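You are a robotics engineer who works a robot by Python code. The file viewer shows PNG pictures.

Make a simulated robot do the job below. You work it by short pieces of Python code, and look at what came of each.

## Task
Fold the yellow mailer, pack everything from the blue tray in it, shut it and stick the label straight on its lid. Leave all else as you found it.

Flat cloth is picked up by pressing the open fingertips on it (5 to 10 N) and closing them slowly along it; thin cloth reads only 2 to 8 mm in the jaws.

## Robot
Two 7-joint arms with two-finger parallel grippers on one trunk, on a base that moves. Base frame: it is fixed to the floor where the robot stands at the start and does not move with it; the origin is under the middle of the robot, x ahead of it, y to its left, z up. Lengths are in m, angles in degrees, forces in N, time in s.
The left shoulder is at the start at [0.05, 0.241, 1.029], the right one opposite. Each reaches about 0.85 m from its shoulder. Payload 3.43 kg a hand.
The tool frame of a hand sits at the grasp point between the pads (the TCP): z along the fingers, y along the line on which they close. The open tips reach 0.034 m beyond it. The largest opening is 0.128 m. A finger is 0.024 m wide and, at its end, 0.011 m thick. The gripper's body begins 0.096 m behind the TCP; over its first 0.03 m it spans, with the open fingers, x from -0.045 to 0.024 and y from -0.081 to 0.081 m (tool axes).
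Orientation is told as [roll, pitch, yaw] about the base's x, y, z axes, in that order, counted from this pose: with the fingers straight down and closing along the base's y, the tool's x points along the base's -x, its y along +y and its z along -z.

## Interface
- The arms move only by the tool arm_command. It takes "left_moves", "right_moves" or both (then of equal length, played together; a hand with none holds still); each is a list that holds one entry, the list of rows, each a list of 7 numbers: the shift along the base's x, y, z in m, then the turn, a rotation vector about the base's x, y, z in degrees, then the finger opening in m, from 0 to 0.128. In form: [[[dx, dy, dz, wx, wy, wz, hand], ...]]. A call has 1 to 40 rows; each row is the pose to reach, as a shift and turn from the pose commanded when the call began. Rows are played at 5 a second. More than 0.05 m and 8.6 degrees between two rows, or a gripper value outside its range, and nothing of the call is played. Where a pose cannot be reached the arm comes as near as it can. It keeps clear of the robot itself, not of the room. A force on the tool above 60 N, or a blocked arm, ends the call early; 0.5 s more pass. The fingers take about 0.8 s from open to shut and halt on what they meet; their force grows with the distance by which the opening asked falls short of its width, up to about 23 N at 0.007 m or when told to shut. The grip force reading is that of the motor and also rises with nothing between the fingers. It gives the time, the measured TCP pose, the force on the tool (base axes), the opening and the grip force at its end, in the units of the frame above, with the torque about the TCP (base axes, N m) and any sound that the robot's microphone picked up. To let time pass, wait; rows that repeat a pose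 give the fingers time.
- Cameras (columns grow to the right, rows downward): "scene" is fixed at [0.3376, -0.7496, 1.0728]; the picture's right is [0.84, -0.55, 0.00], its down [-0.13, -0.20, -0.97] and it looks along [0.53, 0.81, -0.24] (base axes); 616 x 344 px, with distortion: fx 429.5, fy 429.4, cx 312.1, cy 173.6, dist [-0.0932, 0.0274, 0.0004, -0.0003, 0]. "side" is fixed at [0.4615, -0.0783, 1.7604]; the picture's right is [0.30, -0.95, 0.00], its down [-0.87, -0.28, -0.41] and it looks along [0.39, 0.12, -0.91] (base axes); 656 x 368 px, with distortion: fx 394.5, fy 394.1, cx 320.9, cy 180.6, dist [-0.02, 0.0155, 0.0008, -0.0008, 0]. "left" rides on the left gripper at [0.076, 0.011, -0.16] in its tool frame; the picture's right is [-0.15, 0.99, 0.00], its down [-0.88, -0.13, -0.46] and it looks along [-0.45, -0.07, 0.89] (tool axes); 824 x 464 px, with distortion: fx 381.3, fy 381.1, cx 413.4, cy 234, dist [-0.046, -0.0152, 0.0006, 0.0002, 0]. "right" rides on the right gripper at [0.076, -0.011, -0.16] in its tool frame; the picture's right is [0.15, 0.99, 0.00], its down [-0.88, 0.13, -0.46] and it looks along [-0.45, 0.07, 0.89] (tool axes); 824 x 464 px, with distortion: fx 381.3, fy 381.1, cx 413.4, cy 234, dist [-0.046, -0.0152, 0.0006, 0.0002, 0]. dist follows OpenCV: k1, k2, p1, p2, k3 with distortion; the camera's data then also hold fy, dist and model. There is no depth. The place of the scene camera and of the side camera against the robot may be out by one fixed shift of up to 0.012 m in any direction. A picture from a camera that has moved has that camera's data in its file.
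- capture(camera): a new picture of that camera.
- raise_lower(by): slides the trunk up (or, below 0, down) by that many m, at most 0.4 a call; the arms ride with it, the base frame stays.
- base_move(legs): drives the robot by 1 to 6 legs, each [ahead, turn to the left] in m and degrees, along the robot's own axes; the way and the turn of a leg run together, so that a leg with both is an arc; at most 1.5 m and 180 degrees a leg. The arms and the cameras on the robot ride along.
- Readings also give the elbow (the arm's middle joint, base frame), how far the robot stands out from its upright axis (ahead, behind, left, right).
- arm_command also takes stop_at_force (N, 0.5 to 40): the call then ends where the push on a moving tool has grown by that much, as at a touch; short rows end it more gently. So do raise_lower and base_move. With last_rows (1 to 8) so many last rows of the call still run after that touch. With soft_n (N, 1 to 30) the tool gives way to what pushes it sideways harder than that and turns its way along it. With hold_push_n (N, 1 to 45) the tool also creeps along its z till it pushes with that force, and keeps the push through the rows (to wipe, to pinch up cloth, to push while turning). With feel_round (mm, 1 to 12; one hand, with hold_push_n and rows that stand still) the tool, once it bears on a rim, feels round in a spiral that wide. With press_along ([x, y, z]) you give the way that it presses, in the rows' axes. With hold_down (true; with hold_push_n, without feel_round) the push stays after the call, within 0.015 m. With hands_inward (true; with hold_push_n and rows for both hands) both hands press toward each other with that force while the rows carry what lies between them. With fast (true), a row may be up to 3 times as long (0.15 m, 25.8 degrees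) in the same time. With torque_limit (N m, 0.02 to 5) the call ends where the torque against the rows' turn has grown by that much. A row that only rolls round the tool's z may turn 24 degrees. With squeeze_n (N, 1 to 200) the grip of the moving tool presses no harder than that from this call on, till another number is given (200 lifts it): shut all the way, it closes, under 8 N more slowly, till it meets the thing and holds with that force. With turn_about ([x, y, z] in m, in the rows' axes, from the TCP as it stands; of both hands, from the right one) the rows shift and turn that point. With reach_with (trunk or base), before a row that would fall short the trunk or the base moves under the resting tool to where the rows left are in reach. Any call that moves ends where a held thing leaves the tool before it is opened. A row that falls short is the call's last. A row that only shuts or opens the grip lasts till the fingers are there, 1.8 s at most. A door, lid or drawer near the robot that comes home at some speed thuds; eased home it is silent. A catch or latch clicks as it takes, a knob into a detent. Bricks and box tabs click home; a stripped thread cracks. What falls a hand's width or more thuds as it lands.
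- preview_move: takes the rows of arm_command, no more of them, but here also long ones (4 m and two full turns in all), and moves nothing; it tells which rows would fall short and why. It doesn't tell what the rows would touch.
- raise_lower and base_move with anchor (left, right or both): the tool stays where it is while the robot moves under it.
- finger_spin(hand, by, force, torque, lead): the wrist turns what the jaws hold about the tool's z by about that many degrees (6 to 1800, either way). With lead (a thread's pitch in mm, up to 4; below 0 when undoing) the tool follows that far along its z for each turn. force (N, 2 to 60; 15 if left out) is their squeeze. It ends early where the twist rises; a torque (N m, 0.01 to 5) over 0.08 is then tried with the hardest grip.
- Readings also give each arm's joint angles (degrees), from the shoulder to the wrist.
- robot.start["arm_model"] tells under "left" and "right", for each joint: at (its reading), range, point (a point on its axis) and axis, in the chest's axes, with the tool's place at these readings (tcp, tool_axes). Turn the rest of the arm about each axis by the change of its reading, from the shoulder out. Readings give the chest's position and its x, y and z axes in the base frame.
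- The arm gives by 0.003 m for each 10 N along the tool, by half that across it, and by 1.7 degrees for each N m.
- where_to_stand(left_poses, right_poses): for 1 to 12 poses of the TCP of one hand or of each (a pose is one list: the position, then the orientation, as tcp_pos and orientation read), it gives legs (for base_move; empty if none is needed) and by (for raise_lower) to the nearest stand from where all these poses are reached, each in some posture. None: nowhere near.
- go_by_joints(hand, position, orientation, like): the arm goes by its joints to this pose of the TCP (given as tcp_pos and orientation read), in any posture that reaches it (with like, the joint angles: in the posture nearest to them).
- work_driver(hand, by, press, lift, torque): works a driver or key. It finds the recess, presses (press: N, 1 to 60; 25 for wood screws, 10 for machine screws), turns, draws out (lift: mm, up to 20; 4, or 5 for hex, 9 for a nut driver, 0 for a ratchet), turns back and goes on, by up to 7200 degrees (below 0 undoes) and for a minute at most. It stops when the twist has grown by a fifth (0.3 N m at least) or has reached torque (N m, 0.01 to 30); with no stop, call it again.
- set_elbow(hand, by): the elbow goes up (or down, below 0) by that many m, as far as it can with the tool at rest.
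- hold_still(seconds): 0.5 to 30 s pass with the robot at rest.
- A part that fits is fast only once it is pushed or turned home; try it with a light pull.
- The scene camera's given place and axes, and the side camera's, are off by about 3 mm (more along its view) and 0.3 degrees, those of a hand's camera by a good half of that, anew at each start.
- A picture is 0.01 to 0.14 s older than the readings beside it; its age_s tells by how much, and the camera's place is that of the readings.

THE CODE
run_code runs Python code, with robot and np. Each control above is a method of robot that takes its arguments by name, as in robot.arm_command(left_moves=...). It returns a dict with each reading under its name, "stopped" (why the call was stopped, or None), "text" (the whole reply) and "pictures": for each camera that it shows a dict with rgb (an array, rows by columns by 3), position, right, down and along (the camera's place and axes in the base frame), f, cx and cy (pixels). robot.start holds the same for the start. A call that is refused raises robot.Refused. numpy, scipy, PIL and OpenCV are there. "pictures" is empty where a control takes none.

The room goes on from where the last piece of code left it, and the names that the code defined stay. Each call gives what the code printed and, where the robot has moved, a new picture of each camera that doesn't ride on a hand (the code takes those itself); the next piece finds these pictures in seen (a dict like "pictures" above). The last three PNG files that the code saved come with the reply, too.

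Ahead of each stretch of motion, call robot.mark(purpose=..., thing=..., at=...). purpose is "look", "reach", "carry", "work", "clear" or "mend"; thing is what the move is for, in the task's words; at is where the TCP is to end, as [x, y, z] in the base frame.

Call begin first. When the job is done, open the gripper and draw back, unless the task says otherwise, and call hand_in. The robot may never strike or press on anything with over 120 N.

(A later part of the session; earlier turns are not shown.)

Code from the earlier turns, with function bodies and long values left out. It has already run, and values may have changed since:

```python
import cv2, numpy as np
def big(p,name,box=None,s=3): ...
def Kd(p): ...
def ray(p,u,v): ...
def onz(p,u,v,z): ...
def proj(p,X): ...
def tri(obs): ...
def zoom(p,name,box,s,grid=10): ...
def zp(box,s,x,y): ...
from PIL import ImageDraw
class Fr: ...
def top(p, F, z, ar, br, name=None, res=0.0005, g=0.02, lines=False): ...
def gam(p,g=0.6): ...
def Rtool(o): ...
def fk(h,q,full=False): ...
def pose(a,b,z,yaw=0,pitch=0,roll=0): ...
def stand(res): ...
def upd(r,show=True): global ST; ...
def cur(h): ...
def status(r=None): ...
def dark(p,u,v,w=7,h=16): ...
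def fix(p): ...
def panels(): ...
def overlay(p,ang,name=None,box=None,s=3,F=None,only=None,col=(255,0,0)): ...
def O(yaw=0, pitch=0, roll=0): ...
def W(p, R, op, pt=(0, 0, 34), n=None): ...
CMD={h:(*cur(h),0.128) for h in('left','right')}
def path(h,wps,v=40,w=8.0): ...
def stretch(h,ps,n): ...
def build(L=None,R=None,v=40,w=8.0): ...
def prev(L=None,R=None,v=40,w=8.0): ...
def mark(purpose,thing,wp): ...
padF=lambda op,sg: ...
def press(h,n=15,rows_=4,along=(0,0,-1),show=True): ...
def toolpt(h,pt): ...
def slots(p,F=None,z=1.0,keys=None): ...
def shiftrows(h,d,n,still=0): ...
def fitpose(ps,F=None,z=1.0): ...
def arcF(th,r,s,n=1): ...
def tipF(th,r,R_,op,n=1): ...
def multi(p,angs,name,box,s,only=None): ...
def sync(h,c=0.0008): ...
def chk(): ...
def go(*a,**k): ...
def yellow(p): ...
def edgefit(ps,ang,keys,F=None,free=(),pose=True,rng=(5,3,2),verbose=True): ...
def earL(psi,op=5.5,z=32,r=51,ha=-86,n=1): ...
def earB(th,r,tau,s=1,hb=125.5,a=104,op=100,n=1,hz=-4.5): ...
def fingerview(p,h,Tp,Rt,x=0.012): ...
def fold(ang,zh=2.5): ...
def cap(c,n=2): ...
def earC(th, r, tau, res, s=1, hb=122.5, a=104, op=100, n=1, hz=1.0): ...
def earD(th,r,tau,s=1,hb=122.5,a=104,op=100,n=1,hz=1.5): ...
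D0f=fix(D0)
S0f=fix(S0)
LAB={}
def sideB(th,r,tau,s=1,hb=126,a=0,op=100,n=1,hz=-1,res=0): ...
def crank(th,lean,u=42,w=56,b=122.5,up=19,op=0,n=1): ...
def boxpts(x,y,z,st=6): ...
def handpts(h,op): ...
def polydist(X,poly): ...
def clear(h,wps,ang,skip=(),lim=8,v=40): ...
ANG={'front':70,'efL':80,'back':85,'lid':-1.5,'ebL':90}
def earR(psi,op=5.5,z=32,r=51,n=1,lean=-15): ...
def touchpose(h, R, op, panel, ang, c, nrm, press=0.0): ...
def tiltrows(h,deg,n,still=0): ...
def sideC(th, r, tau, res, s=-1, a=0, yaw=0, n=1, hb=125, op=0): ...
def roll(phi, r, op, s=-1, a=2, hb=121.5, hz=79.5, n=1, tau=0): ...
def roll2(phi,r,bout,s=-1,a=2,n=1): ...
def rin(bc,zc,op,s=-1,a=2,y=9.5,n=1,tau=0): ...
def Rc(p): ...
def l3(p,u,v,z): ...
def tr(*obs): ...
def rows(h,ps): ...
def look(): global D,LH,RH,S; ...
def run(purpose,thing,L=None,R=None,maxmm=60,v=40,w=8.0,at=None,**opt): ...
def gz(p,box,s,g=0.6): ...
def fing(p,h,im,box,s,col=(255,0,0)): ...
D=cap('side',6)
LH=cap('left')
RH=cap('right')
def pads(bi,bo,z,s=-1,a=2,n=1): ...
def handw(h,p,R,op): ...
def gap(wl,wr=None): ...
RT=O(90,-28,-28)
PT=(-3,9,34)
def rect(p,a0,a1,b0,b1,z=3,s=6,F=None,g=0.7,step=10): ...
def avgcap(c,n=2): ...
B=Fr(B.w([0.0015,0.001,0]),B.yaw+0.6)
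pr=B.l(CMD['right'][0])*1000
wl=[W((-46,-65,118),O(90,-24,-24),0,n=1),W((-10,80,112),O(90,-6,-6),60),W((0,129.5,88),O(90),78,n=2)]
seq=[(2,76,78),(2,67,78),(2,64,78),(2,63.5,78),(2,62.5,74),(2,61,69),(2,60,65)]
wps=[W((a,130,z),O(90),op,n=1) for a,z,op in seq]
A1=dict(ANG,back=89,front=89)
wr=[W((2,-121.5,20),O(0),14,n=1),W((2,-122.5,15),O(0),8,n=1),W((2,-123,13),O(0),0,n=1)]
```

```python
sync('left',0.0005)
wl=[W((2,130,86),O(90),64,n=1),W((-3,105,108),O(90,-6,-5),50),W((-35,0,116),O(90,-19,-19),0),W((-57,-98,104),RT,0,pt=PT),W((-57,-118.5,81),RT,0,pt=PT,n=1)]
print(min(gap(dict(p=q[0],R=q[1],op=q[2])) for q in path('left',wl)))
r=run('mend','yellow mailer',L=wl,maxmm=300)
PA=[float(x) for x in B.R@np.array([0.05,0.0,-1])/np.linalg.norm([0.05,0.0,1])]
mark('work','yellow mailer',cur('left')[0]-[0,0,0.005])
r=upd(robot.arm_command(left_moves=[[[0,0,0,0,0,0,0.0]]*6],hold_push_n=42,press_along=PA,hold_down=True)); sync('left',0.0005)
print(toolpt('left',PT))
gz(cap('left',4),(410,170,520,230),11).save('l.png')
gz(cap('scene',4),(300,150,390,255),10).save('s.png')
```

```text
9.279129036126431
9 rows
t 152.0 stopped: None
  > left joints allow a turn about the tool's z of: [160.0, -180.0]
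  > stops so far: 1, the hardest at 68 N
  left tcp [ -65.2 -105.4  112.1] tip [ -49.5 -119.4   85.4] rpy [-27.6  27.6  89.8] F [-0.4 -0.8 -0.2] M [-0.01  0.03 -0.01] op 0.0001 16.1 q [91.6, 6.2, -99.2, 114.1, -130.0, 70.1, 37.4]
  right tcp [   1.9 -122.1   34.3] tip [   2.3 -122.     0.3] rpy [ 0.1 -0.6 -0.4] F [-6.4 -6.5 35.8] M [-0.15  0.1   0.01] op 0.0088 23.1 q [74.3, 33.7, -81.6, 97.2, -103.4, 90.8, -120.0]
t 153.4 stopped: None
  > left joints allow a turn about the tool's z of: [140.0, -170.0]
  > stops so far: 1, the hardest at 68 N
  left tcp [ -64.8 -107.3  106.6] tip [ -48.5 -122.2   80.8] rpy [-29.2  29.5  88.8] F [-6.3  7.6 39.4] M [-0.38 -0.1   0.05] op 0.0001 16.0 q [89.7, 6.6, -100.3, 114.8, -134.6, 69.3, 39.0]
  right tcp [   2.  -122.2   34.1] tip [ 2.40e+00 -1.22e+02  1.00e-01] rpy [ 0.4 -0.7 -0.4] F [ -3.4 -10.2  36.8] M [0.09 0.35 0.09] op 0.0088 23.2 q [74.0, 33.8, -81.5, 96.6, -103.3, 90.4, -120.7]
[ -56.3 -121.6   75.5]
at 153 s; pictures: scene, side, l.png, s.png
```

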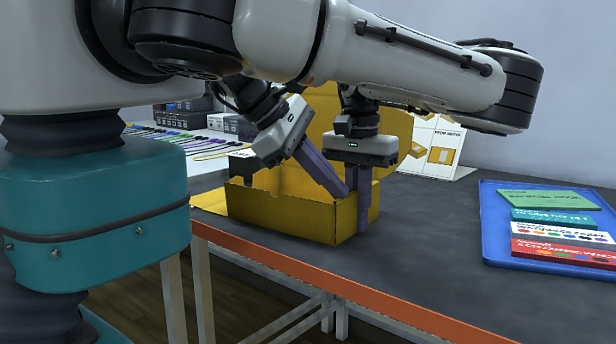

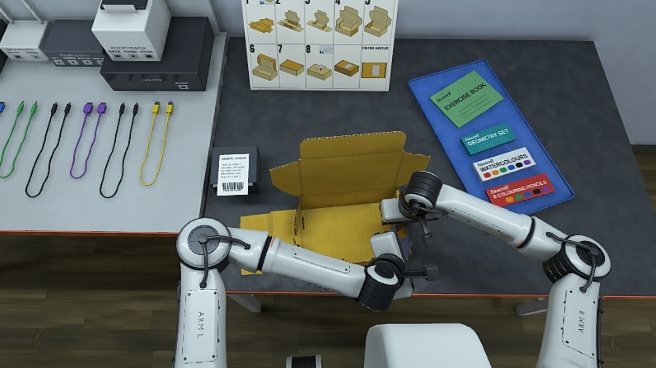

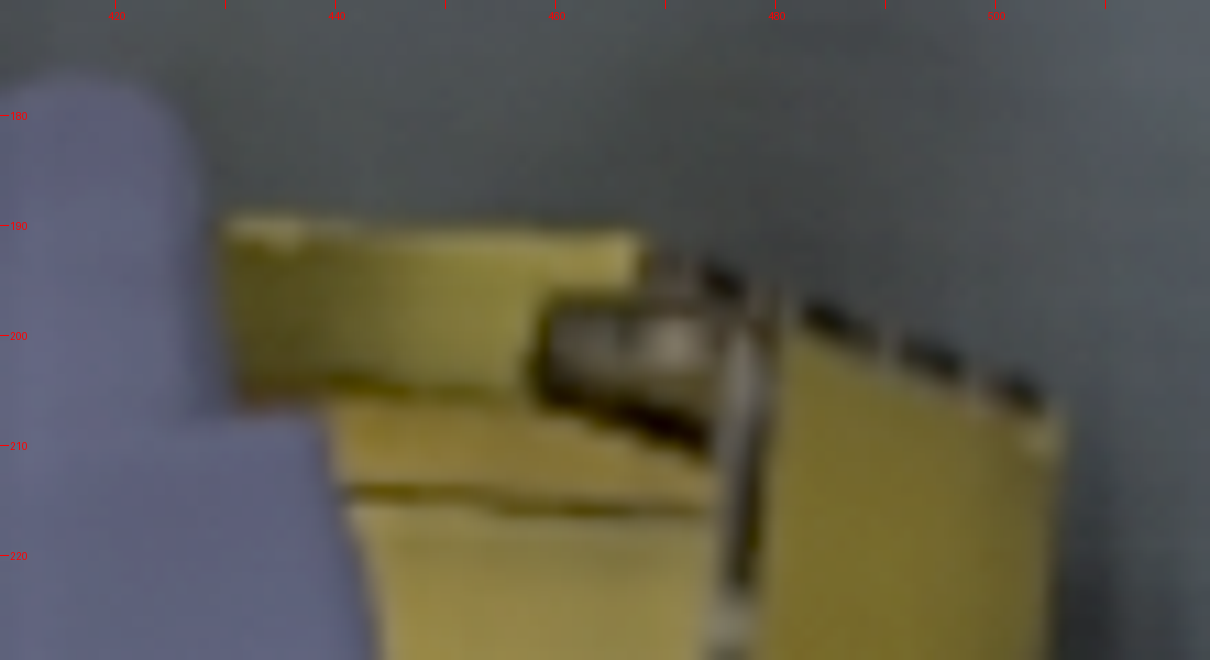

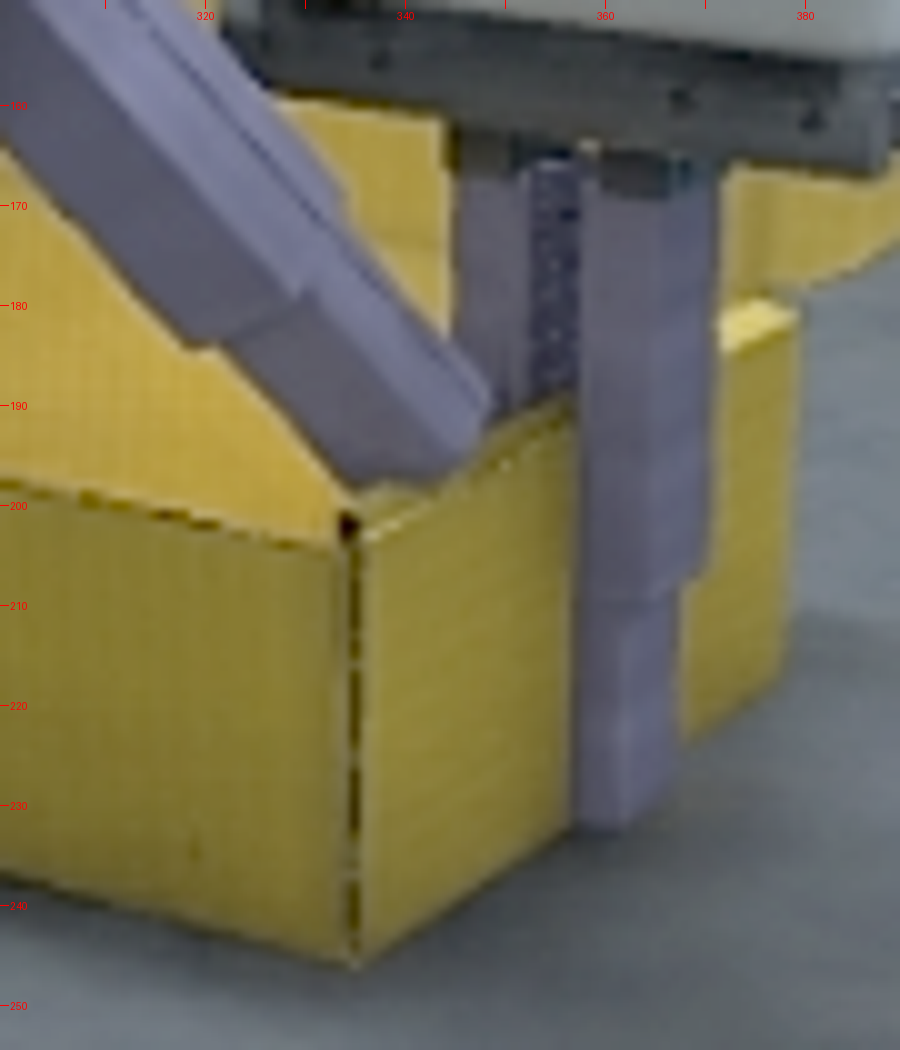

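```python
CMD['right']=(W((2,-123,0.2-0.53*36.8),O(0),0)['p'],B.R@O(0),0.0)
ptR=(0,0,34-76)
wr=[W((2,-123,70),O(0),0,pt=ptR,n=1),W((2,-122.8,79),O(0,0,-0.7),0,pt=ptR,n=1),W((2,-122.5,80),O(0,0,-2.2),0,pt=ptR,n=1),W((2,-122.5,80),O(0,0,-4),0,pt=ptR,n=2)]
r=run('mend','yellow mailer',R=wr,maxmm=30,squeeze_n=10)
print(toolpt('left',PT))
gz(cap('left',4),(410,170,520,230),11).save('l.png')
gz(cap('scene',4),(300,150,390,255),10).save('s.png')
```

```text
5 rows
t 155.3 stopped: None
  > right joints allow a turn about the tool's z of: [300.0, -50.0]
  > heard: click, click
  > stops so far: 1, the hardest at 68 N
  left tcp [ -67.5 -105.4  104.9] tip [ -51.4 -120.4   78.9] rpy [-28.7  29.4  88.9] F [-8.5  8.1 41. ] M [-0.35 -0.05 -0.06] op 0.0001 16.5 q [89.9, 6.8, -100.2, 115.3, -134.3, 69.4, 38.9]
  right tcp [   1.8 -122.1   34.7] tip [   2.  -123.5    0.7] rpy [-2.4 -0.3 -0.1] F [ 5.4  0.8 -8.6] M [ 0.86 -0.03  0.01] op 0.0112 11.2 q [75.2, 32.3, -82.7, 96.5, -103.7, 92.6, -119.3]
[ -59.3 -119.7   73.7]
at 155 s; pictures: scene, side, l.png, s.png
```

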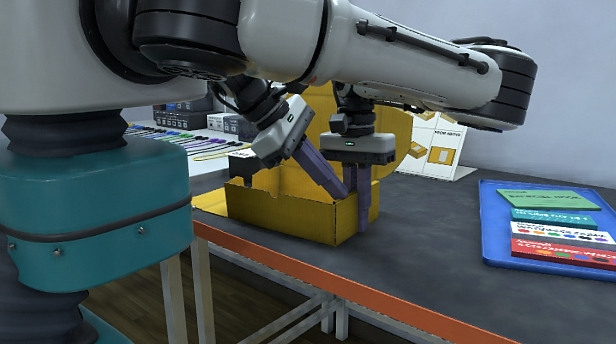

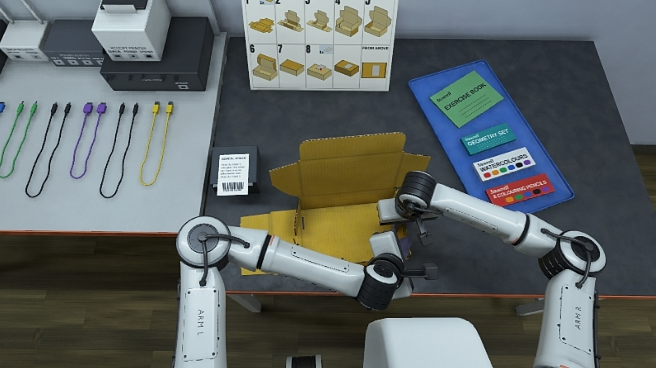

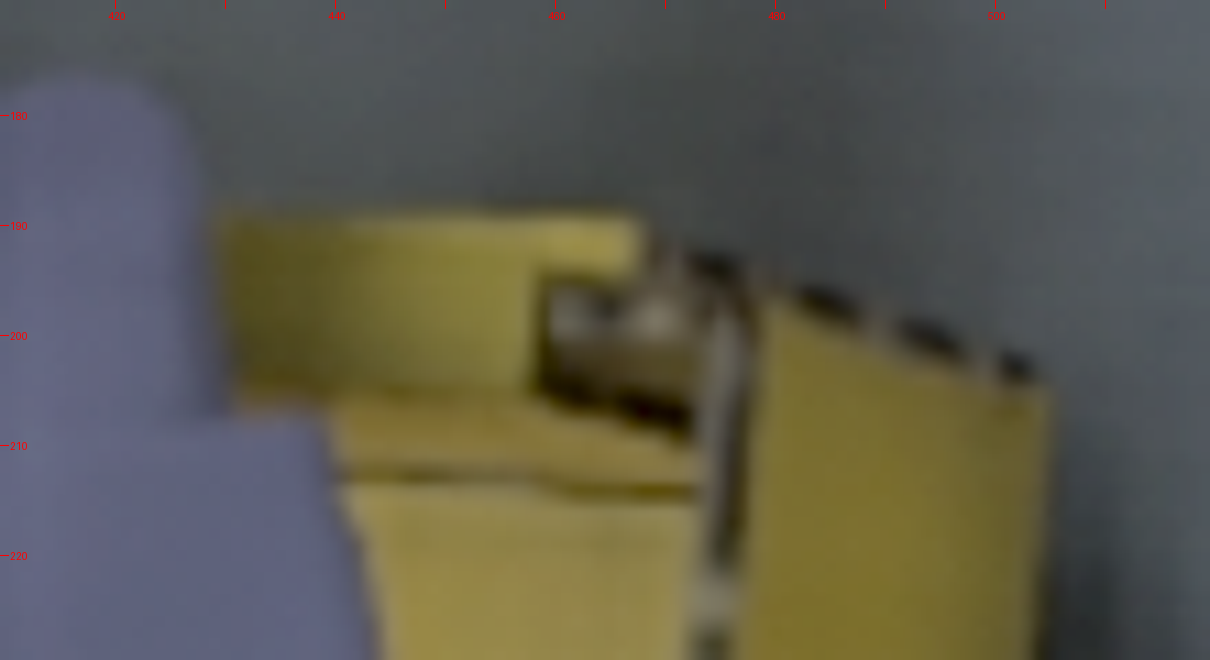

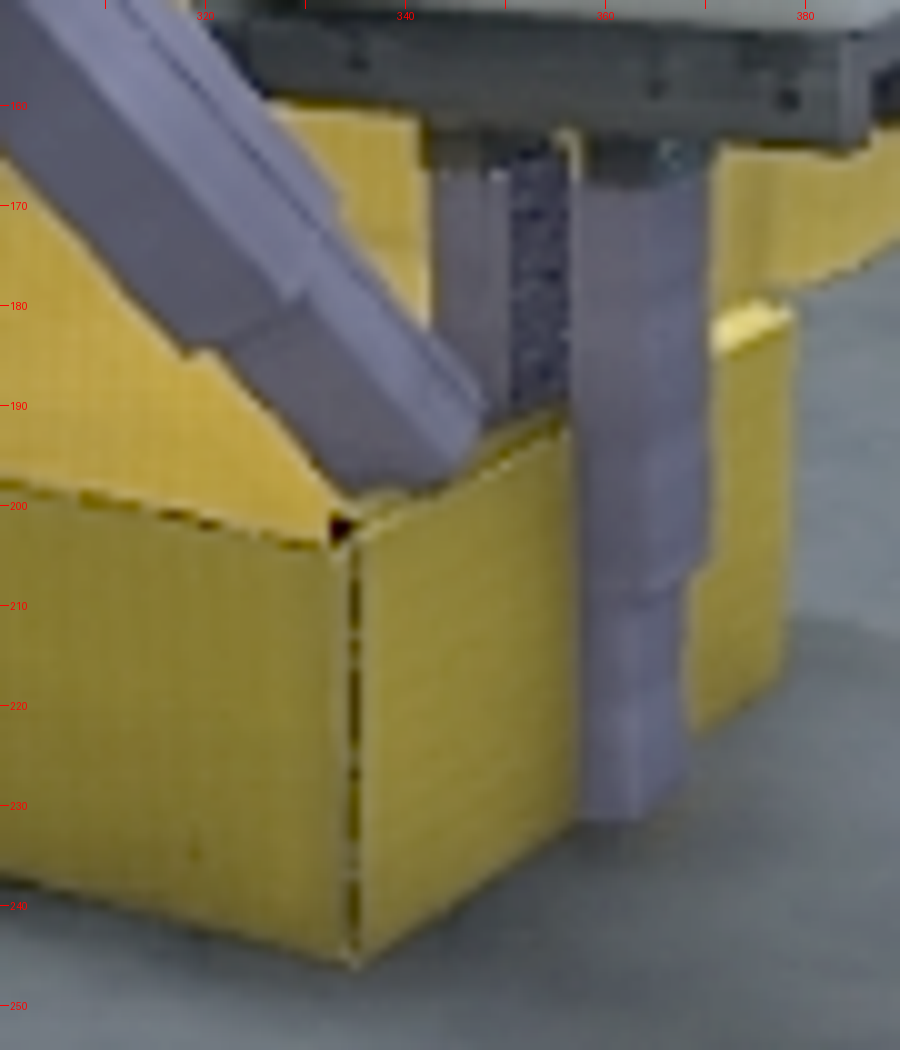

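```python
import linecache
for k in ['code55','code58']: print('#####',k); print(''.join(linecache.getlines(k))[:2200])
print(LAB, {k:(B.l(np.array(v))*1000).round(0) for k,v in LAB.items()} if isinstance(LAB,dict) else (B.l(np.array(LAB))*1000).round(0))
gz(D0f,(120,120,300,310),6).save('d.png'); gz(S0f,(100,100,320,260),6).save('s.png')
```

```text
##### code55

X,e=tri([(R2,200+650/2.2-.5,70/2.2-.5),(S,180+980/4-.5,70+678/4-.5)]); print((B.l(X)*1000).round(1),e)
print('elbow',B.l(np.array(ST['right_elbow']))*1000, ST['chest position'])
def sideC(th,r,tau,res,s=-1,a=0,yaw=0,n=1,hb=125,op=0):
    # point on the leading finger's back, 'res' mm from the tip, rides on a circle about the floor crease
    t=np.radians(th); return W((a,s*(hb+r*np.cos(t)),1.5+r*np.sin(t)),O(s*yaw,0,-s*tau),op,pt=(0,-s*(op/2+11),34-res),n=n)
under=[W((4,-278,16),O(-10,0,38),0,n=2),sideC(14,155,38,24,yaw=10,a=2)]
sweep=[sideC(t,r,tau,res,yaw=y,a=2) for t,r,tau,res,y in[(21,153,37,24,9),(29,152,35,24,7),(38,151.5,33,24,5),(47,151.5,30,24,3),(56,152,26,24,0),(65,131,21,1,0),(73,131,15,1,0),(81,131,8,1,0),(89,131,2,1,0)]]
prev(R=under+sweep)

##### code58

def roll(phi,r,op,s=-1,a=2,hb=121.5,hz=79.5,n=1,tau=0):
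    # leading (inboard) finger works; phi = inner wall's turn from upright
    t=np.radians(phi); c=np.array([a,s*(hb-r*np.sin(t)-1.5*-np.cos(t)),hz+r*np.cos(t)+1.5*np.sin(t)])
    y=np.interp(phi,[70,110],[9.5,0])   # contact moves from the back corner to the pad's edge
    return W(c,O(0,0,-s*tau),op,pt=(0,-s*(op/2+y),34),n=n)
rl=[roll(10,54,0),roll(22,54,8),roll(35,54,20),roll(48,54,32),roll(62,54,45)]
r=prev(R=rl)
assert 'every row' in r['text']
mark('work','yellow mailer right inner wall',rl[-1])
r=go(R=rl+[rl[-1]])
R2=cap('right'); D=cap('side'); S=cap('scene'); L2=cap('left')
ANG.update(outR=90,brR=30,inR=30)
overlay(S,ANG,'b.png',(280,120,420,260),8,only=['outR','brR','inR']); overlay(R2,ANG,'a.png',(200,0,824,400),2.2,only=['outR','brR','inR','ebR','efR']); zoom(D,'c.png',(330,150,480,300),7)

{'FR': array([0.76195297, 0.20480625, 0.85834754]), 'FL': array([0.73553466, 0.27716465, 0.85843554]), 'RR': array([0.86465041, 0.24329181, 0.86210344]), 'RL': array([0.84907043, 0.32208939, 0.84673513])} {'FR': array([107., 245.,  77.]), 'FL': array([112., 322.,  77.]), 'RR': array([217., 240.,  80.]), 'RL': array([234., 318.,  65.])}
at 155 s; pictures: d.png, s.png
```

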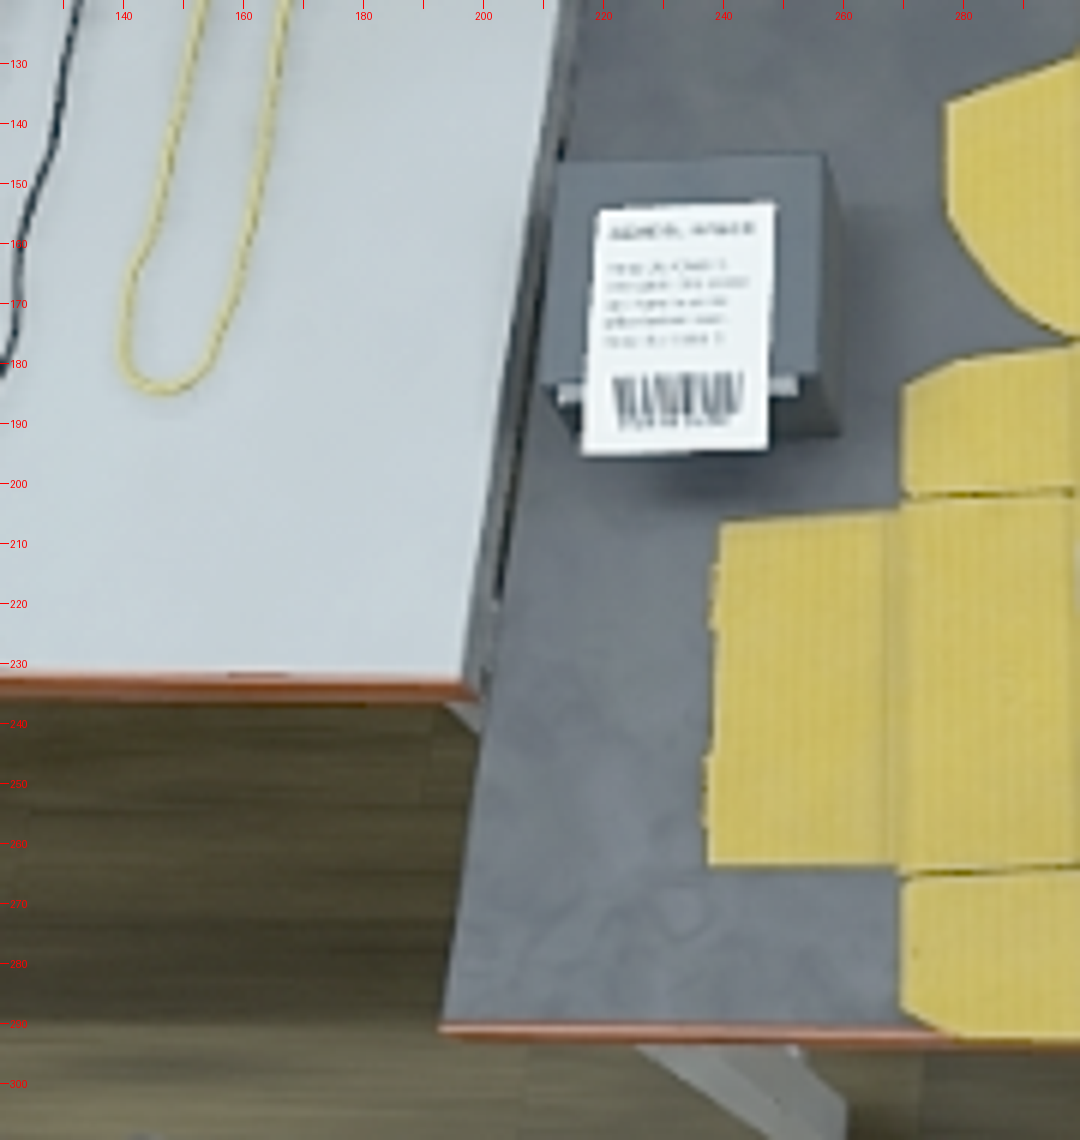

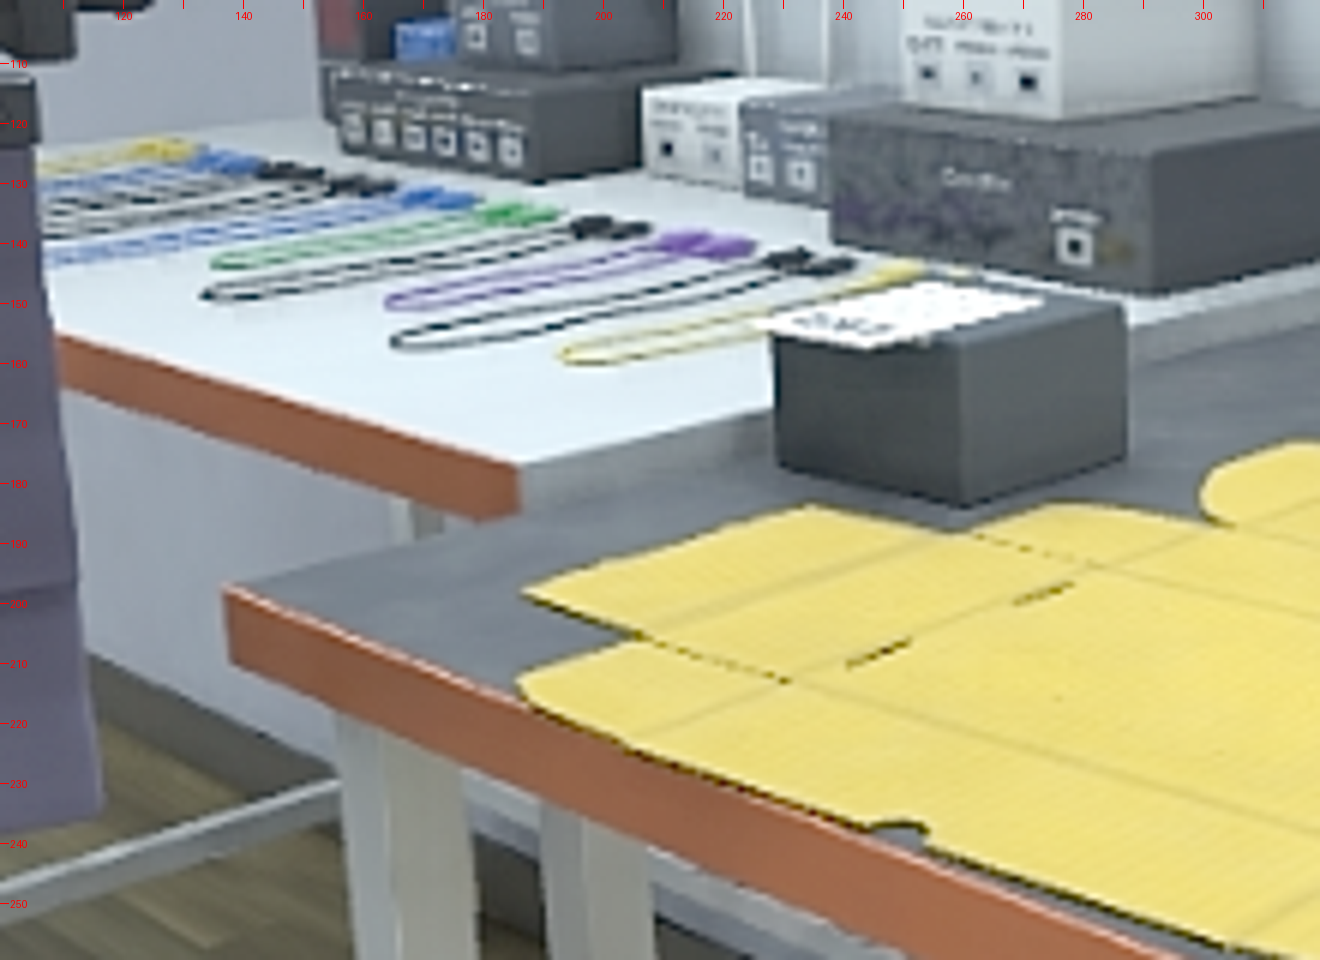

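```python
print('neighbour corner',tr((D0f,196.3,231.5),(S0f,186,177)))
D=cap('side',4); ANG.update(back=84,front=84,outR=90,brR=90,inR=90,efL=78,ebL=81)
F1,A2=edgefit([D],ANG,['lid','tuck','duL','outL','inL'],B,free=('back',),rng=(5,3,2))
B=Fr(F1.w([0.0015,0,0]),F1.yaw); ANG['back']=A2['back']
sync('left',0.0005)
prR=toolpt('right',(0,0,34)); print(prR)
RL_=O(10,0,-38)
wl=[W((-58,-112,100),RT,0,pt=PT,n=2),W((-48,-60,120),O(84,-24,-28),0,n=1),W((-20,140,122),O(48,-10,-33),0,n=5),W((0,270,75),O(20,-2,-37),0,n=4),W((2,302,38),RL_,0,n=2),W((2,303,13),RL_,0,n=1)]
pv=(0,-4.3,34.7); a_r=float(prR[0]); b_r=float(prR[1])+1.2-4.3
wr=[W((a_r,b_r,-3),O(0),0,pt=pv,n=2),W((a_r,b_r,-3),O(0),0,pt=pv,n=10),W((a_r,b_r,-3),O(0,0,7.5),0,pt=pv,n=3)]
print(len(path('left',wl)),len(path('right',wr)))
clear('left',wl,ANG,lim=8)
r=run('reach','yellow mailer left side wall',L=wl,R=wr,maxmm=480,at='left',squeeze_n=200)
look()
gz(cap('scene',2),(130,80,430,270),4).save('s.png')
```

```text
neighbour corner (array([ 39.7, 388.3,  21.7]), [array([-0.3,  0.4]), array([ 0.5, -0.1])])
edgefit [-0.4 -0.5 -0.1 84.2] n [96] med 0.19 | in BT [-12.6  -4.4   0. ] 2.91
[   1.1 -123.1    0.7]
16 15
 row 1 ['fing-efR 1', 'fing-outR 2', 'fing-brR -0', 'fing-inR -1']
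16 rows
t 159.0 stopped: None
  > left joints allow a turn about the tool's z of: [10.0, -350.0]
  > right joints allow a turn about the tool's z of: [300.0, -40.0]
  > stops so far: 1, the hardest at 68 N
  left tcp [  3.8 328.2  39. ] tip [  4.7 307.9  11.8] rpy [-36.5   4.7   9. ] F [ 0.7  0.4 -0.2] M [0.   0.01 0.  ] op 0.0001 15.9 q [80.5, 72.5, -98.4, 91.6, -55.3, 61.2, -162.5]
  right tcp [  -0.7 -125.3   34.9] tip [  -0.5 -120.9    1.2] rpy [ 7.4 -0.3 -0.2] F [ 2.  -0.6  5.2] M [-0.09 -0.01  0.02] op 0.0089 23.2 q [71.9, 38.4, -78.7, 98.6, -100.0, 85.7, -124.1]
  resync left [ 1.8  4.3 -0.8] 2.06
at 159 s; pictures: scene, side, h.png, s.png
```

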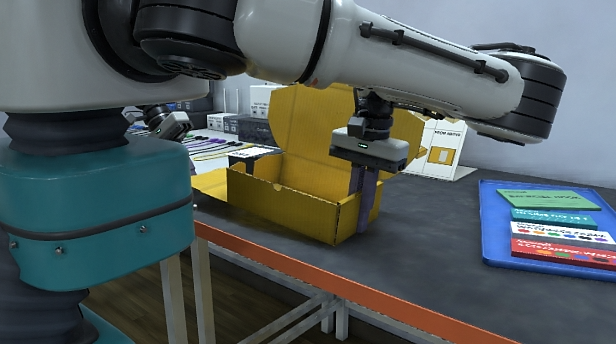

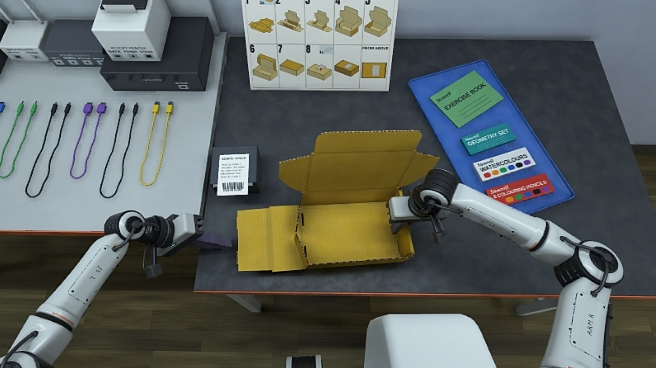

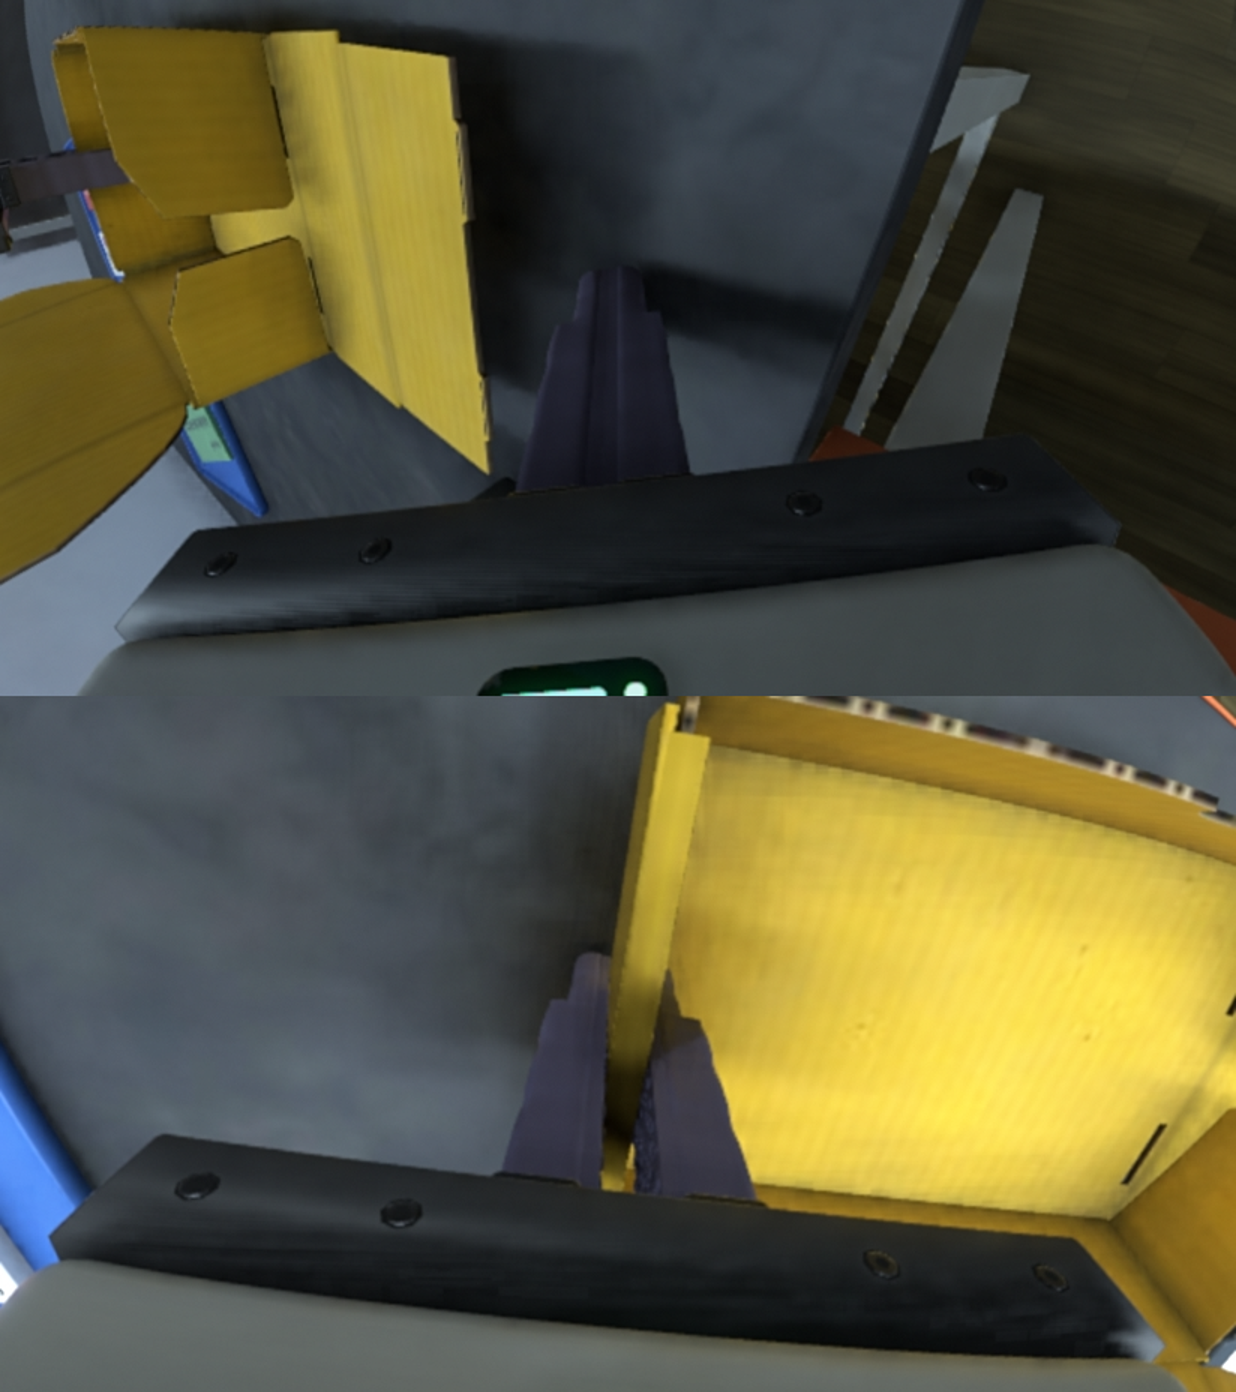

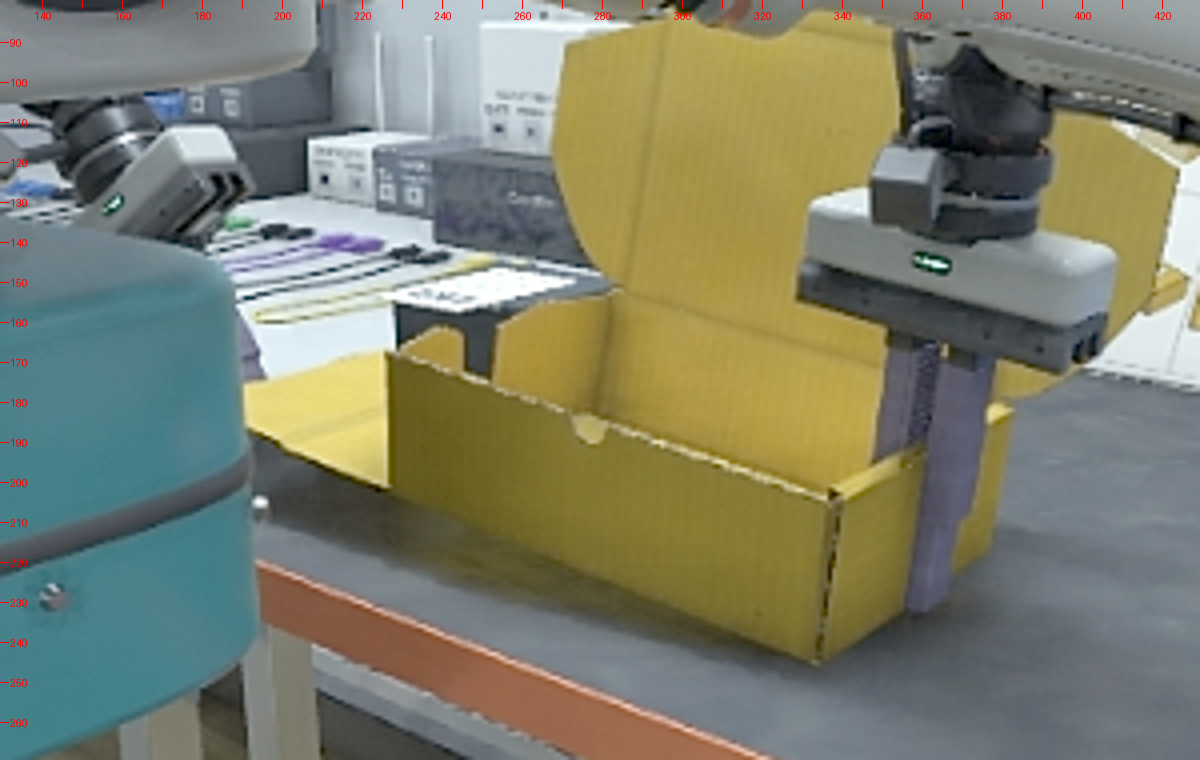

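```python
print('edge front',tr((LH,449/1.5-.5,57/1.5-.5),(D,237.5,270.5)),'rear',tr((LH,489/1.5-.5,473/1.5-.5),(D,236.5,210)))
under=[W((3,280,15),O(10,0,-38),0,n=2),sideC(14,155,38,27,s=1,yaw=10,a=2),sideC(15,155,38,28,s=1,yaw=10,a=2,n=2)]
sweep=[sideC(t,r_,tau,res,s=1,yaw=y,a=2) for t,r_,tau,res,y in[(22,153.5,37,31,9),(30,152.5,35,31,7),(39,152,33,31,5),(48,152,30,30,3),(57,152.5,25,28,0),(65,128,20,1,0),(73,130,14,1,0),(81,132,8,1,0),(88,133,2,1,0)]]
wl=under+sweep; nl=len(path('left',wl)); print(nl)
wr=[W((a_r,b_r,-3),O(0,0,7.5),0,pt=pv,n=3),W((a_r,b_r,-5),O(0,0,-1.5),0,pt=pv,n=3),W((a_r,b_r,-5),O(0,0,-1.5),0,pt=pv,n=nl-9),W((a_r,b_r,-5),O(0,0,-0.7),0,pt=pv,n=3)]
r=run('work','yellow mailer left side wall',L=wl,R=wr,maxmm=260,at='left')
look()
A1=dict(ANG,outL=88,efL=90,ebL=90)
multi(cap('scene',2),[A1],'s.png',(160,100,400,260),5.5)
```

```text
edge front (array([-75.2, 279.9,  51. ]), [array([ 0.6, -4.5]), array([ 0. , -0.8])]) rear (array([ 74.8, 280.2,  52.5]), [array([ 0. , -0.1]), array([-0., -0.])])
14
14 rows
t 163.2 stopped: None
  > left joints allow a turn about the tool's z of: [60.0, -300.0]
  > right joints allow a turn about the tool's z of: [300.0, -50.0]
  > stops so far: 1, the hardest at 68 N
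  left tcp [1.000e-01 1.412e+02 1.654e+02] tip [  0.2 139.9 131.4] rpy [-2.3 -0.2  0. ] F [0.4 0.  0.6] M [-0.01 -0.04  0.01] op 0.0001 16.3 q [106.5, 33.8, -100.2, 100.5, -76.0, 84.6, -112.3]
  right tcp [   1.1 -120.3   35.4] tip [   1.3 -120.6    1.4] rpy [-0.5 -0.4 -0.2] F [-1.7  0.5 11.3] M [ 0.09 -0.05 -0.05] op 0.0089 23.3 q [74.4, 32.8, -82.0, 96.7, -103.4, 91.1, -119.6]
  resync left [-1.9 -0.5 -1.6] 0.36
at 163 s; pictures: scene, side, h.png, s.png
```

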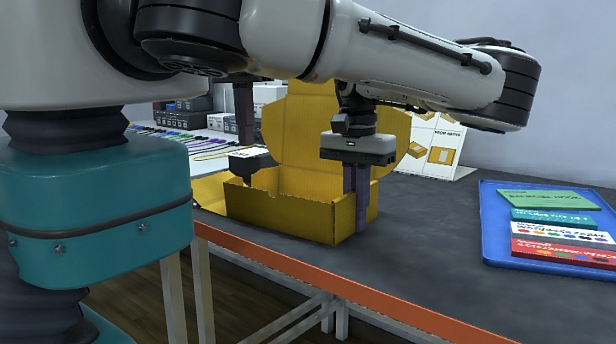

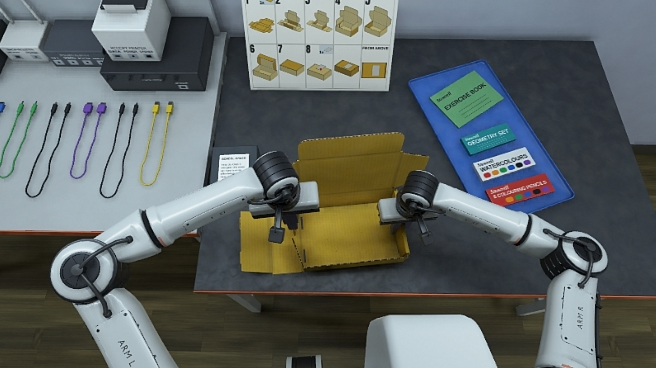

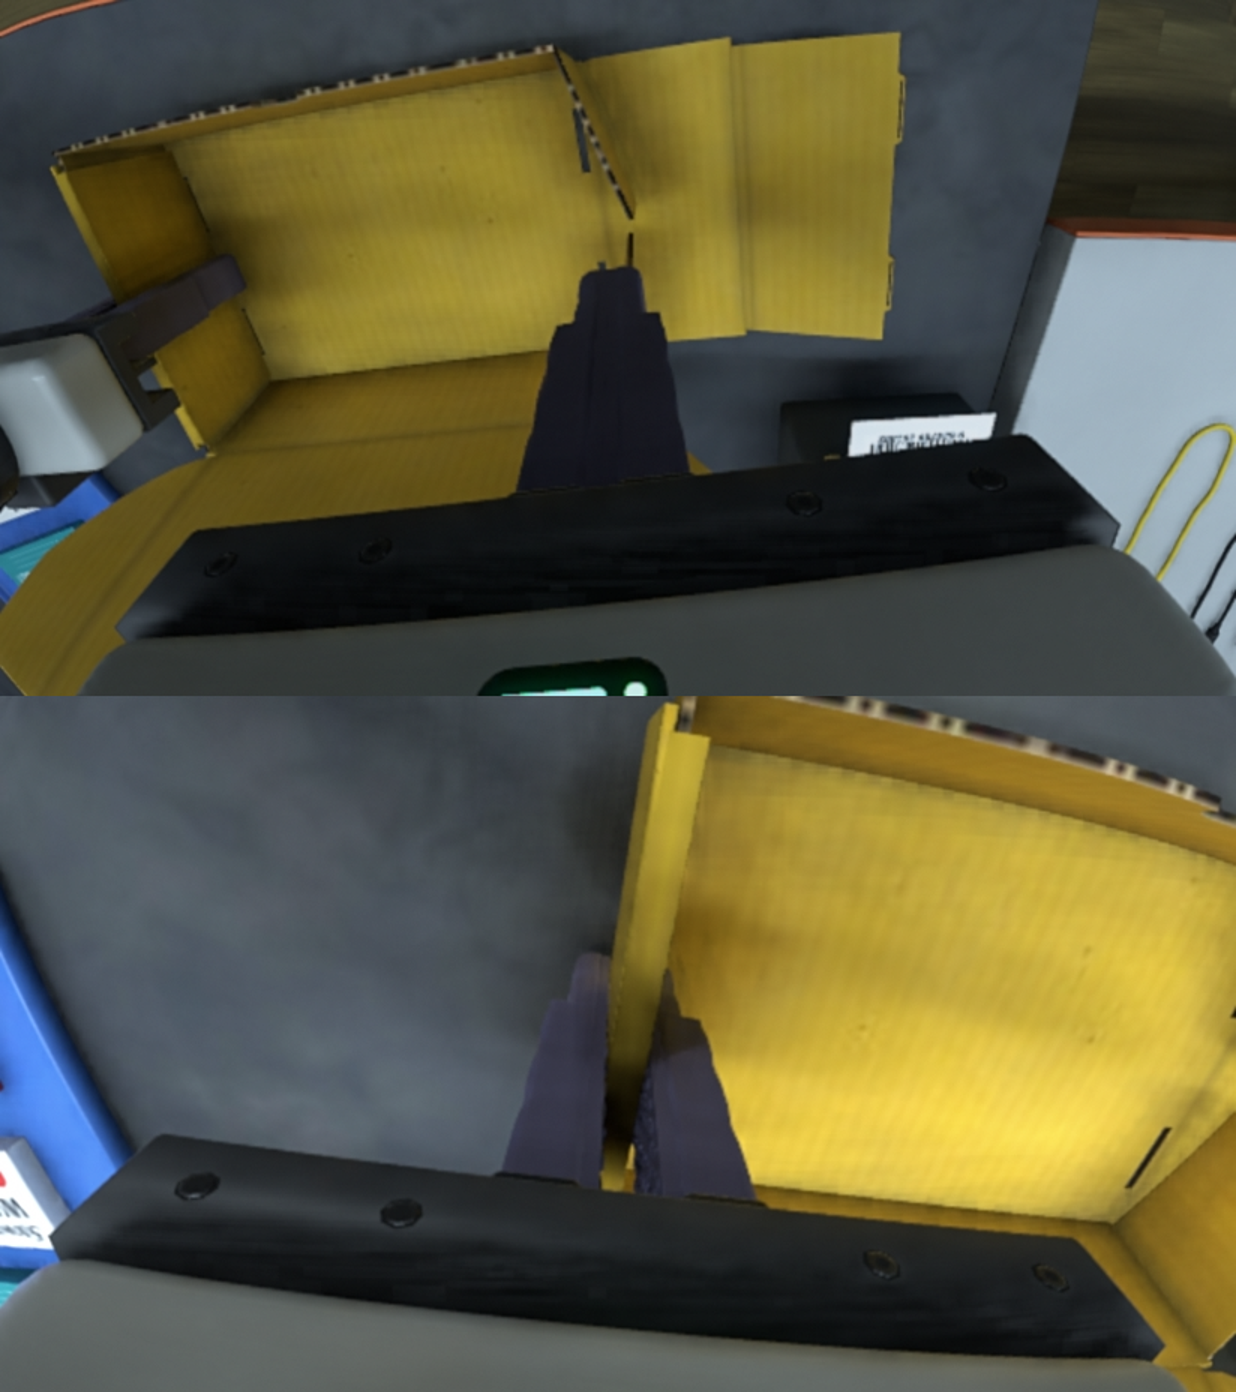

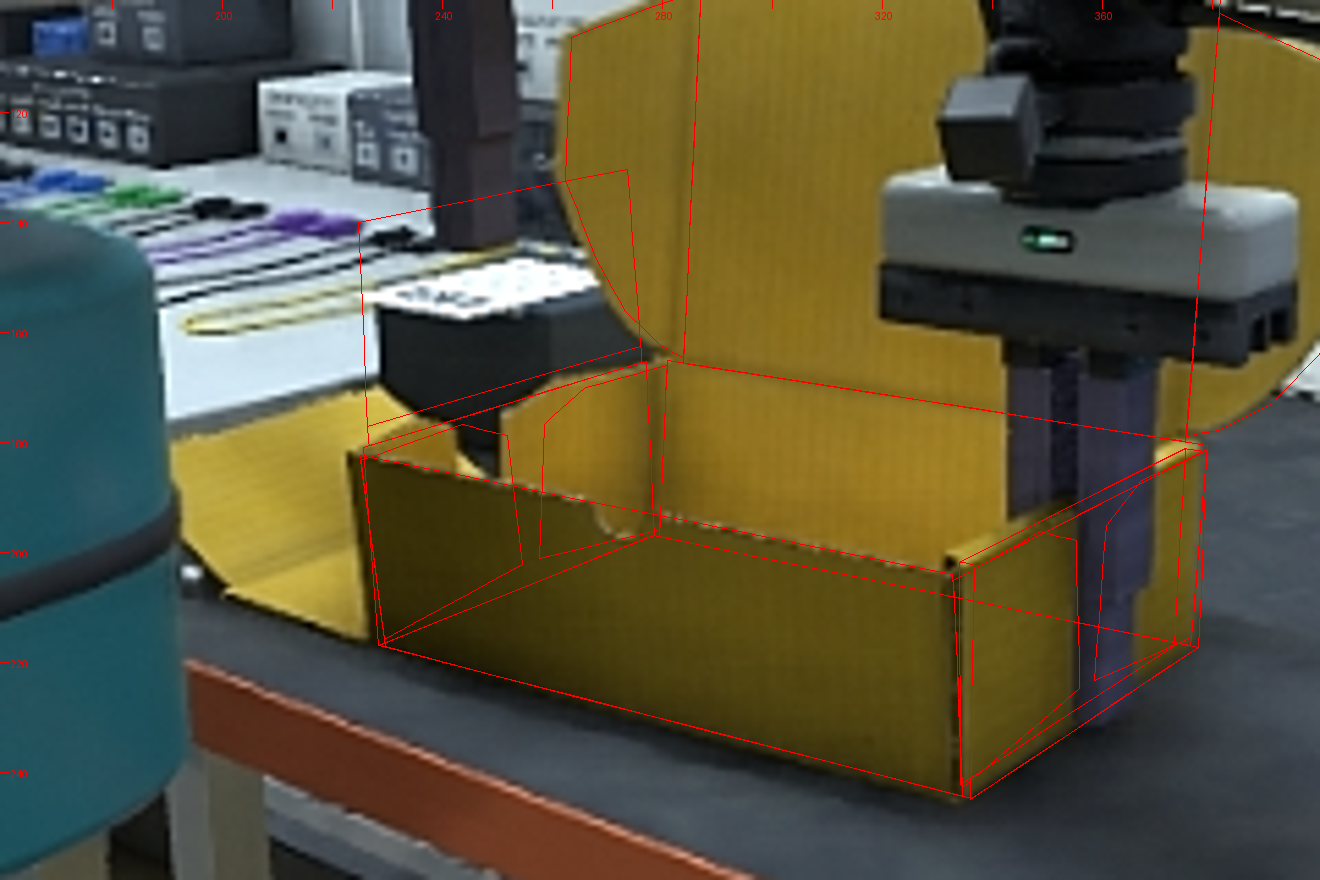

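```python
D=cap('side',4);S=cap('scene',4);LH=cap('left',3)
print(slots(LH,B,3),slots(RH,B,3))
A1=dict(ANG,outL=3,brL=12,inL=12,efL=78,ebL=81)
F1,A2=edgefit([D,LH],A1,['lid','tuck','duL','outL','inL'],B,free=('back','outL','inL'),rng=(8,5,3,2))
print(A2)
bx=(340,10,620,240)
im=gz(LH,bx,4.5); d=ImageDraw.Draw(im)
for k,poly in fold(A2,1.5)[0].items():
    if k in('efL','ebL','outL','inL'):
        pts=np.vstack([np.linspace(poly[i],poly[(i+1)%len(poly)],6) for i in range(len(poly))]); d.line([((u-bx[0]+.5)*4.5,(v-bx[1]+.5)*4.5) for u,v in proj(LH,F1.w(pts/1000))],fill=(255,0,0))
im.save('l.png')
overlay(S,A2,'s.png',(180,150,300,230),10,F=F1,only=['efL','ebL','outL','inL','brL','front'])
```

```text
{'LF': (array([-42.93633203, 121.18068231,   3.        ]), array([387.43810332,  92.49256232]), np.float64(33.0), np.float64(7.0))} {'LR': (array([ 44.81760937, 126.47790544,   3.        ]), array([764.550583  , 308.64206195]), np.float64(34.0), np.float64(4.25))}
edgefit [ 0.4  3.3 -0.4 84.5  3.  13.5] n [100, 38] med 0.3 | in BT [-10.9  -1.    0. ] 2.55
{'front': 84, 'efL': 78, 'back': np.float64(84.50286856456611), 'lid': 0, 'ebL': 81, 'efR': 90, 'ebR': 90, 'outR': 90, 'brR': 90, 'inR': 90, 'outL': np.float64(2.955313114581113), 'brL': 12, 'inL': np.float64(13.522773674481273)}
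at 163 s; pictures: l.png, s.png
```

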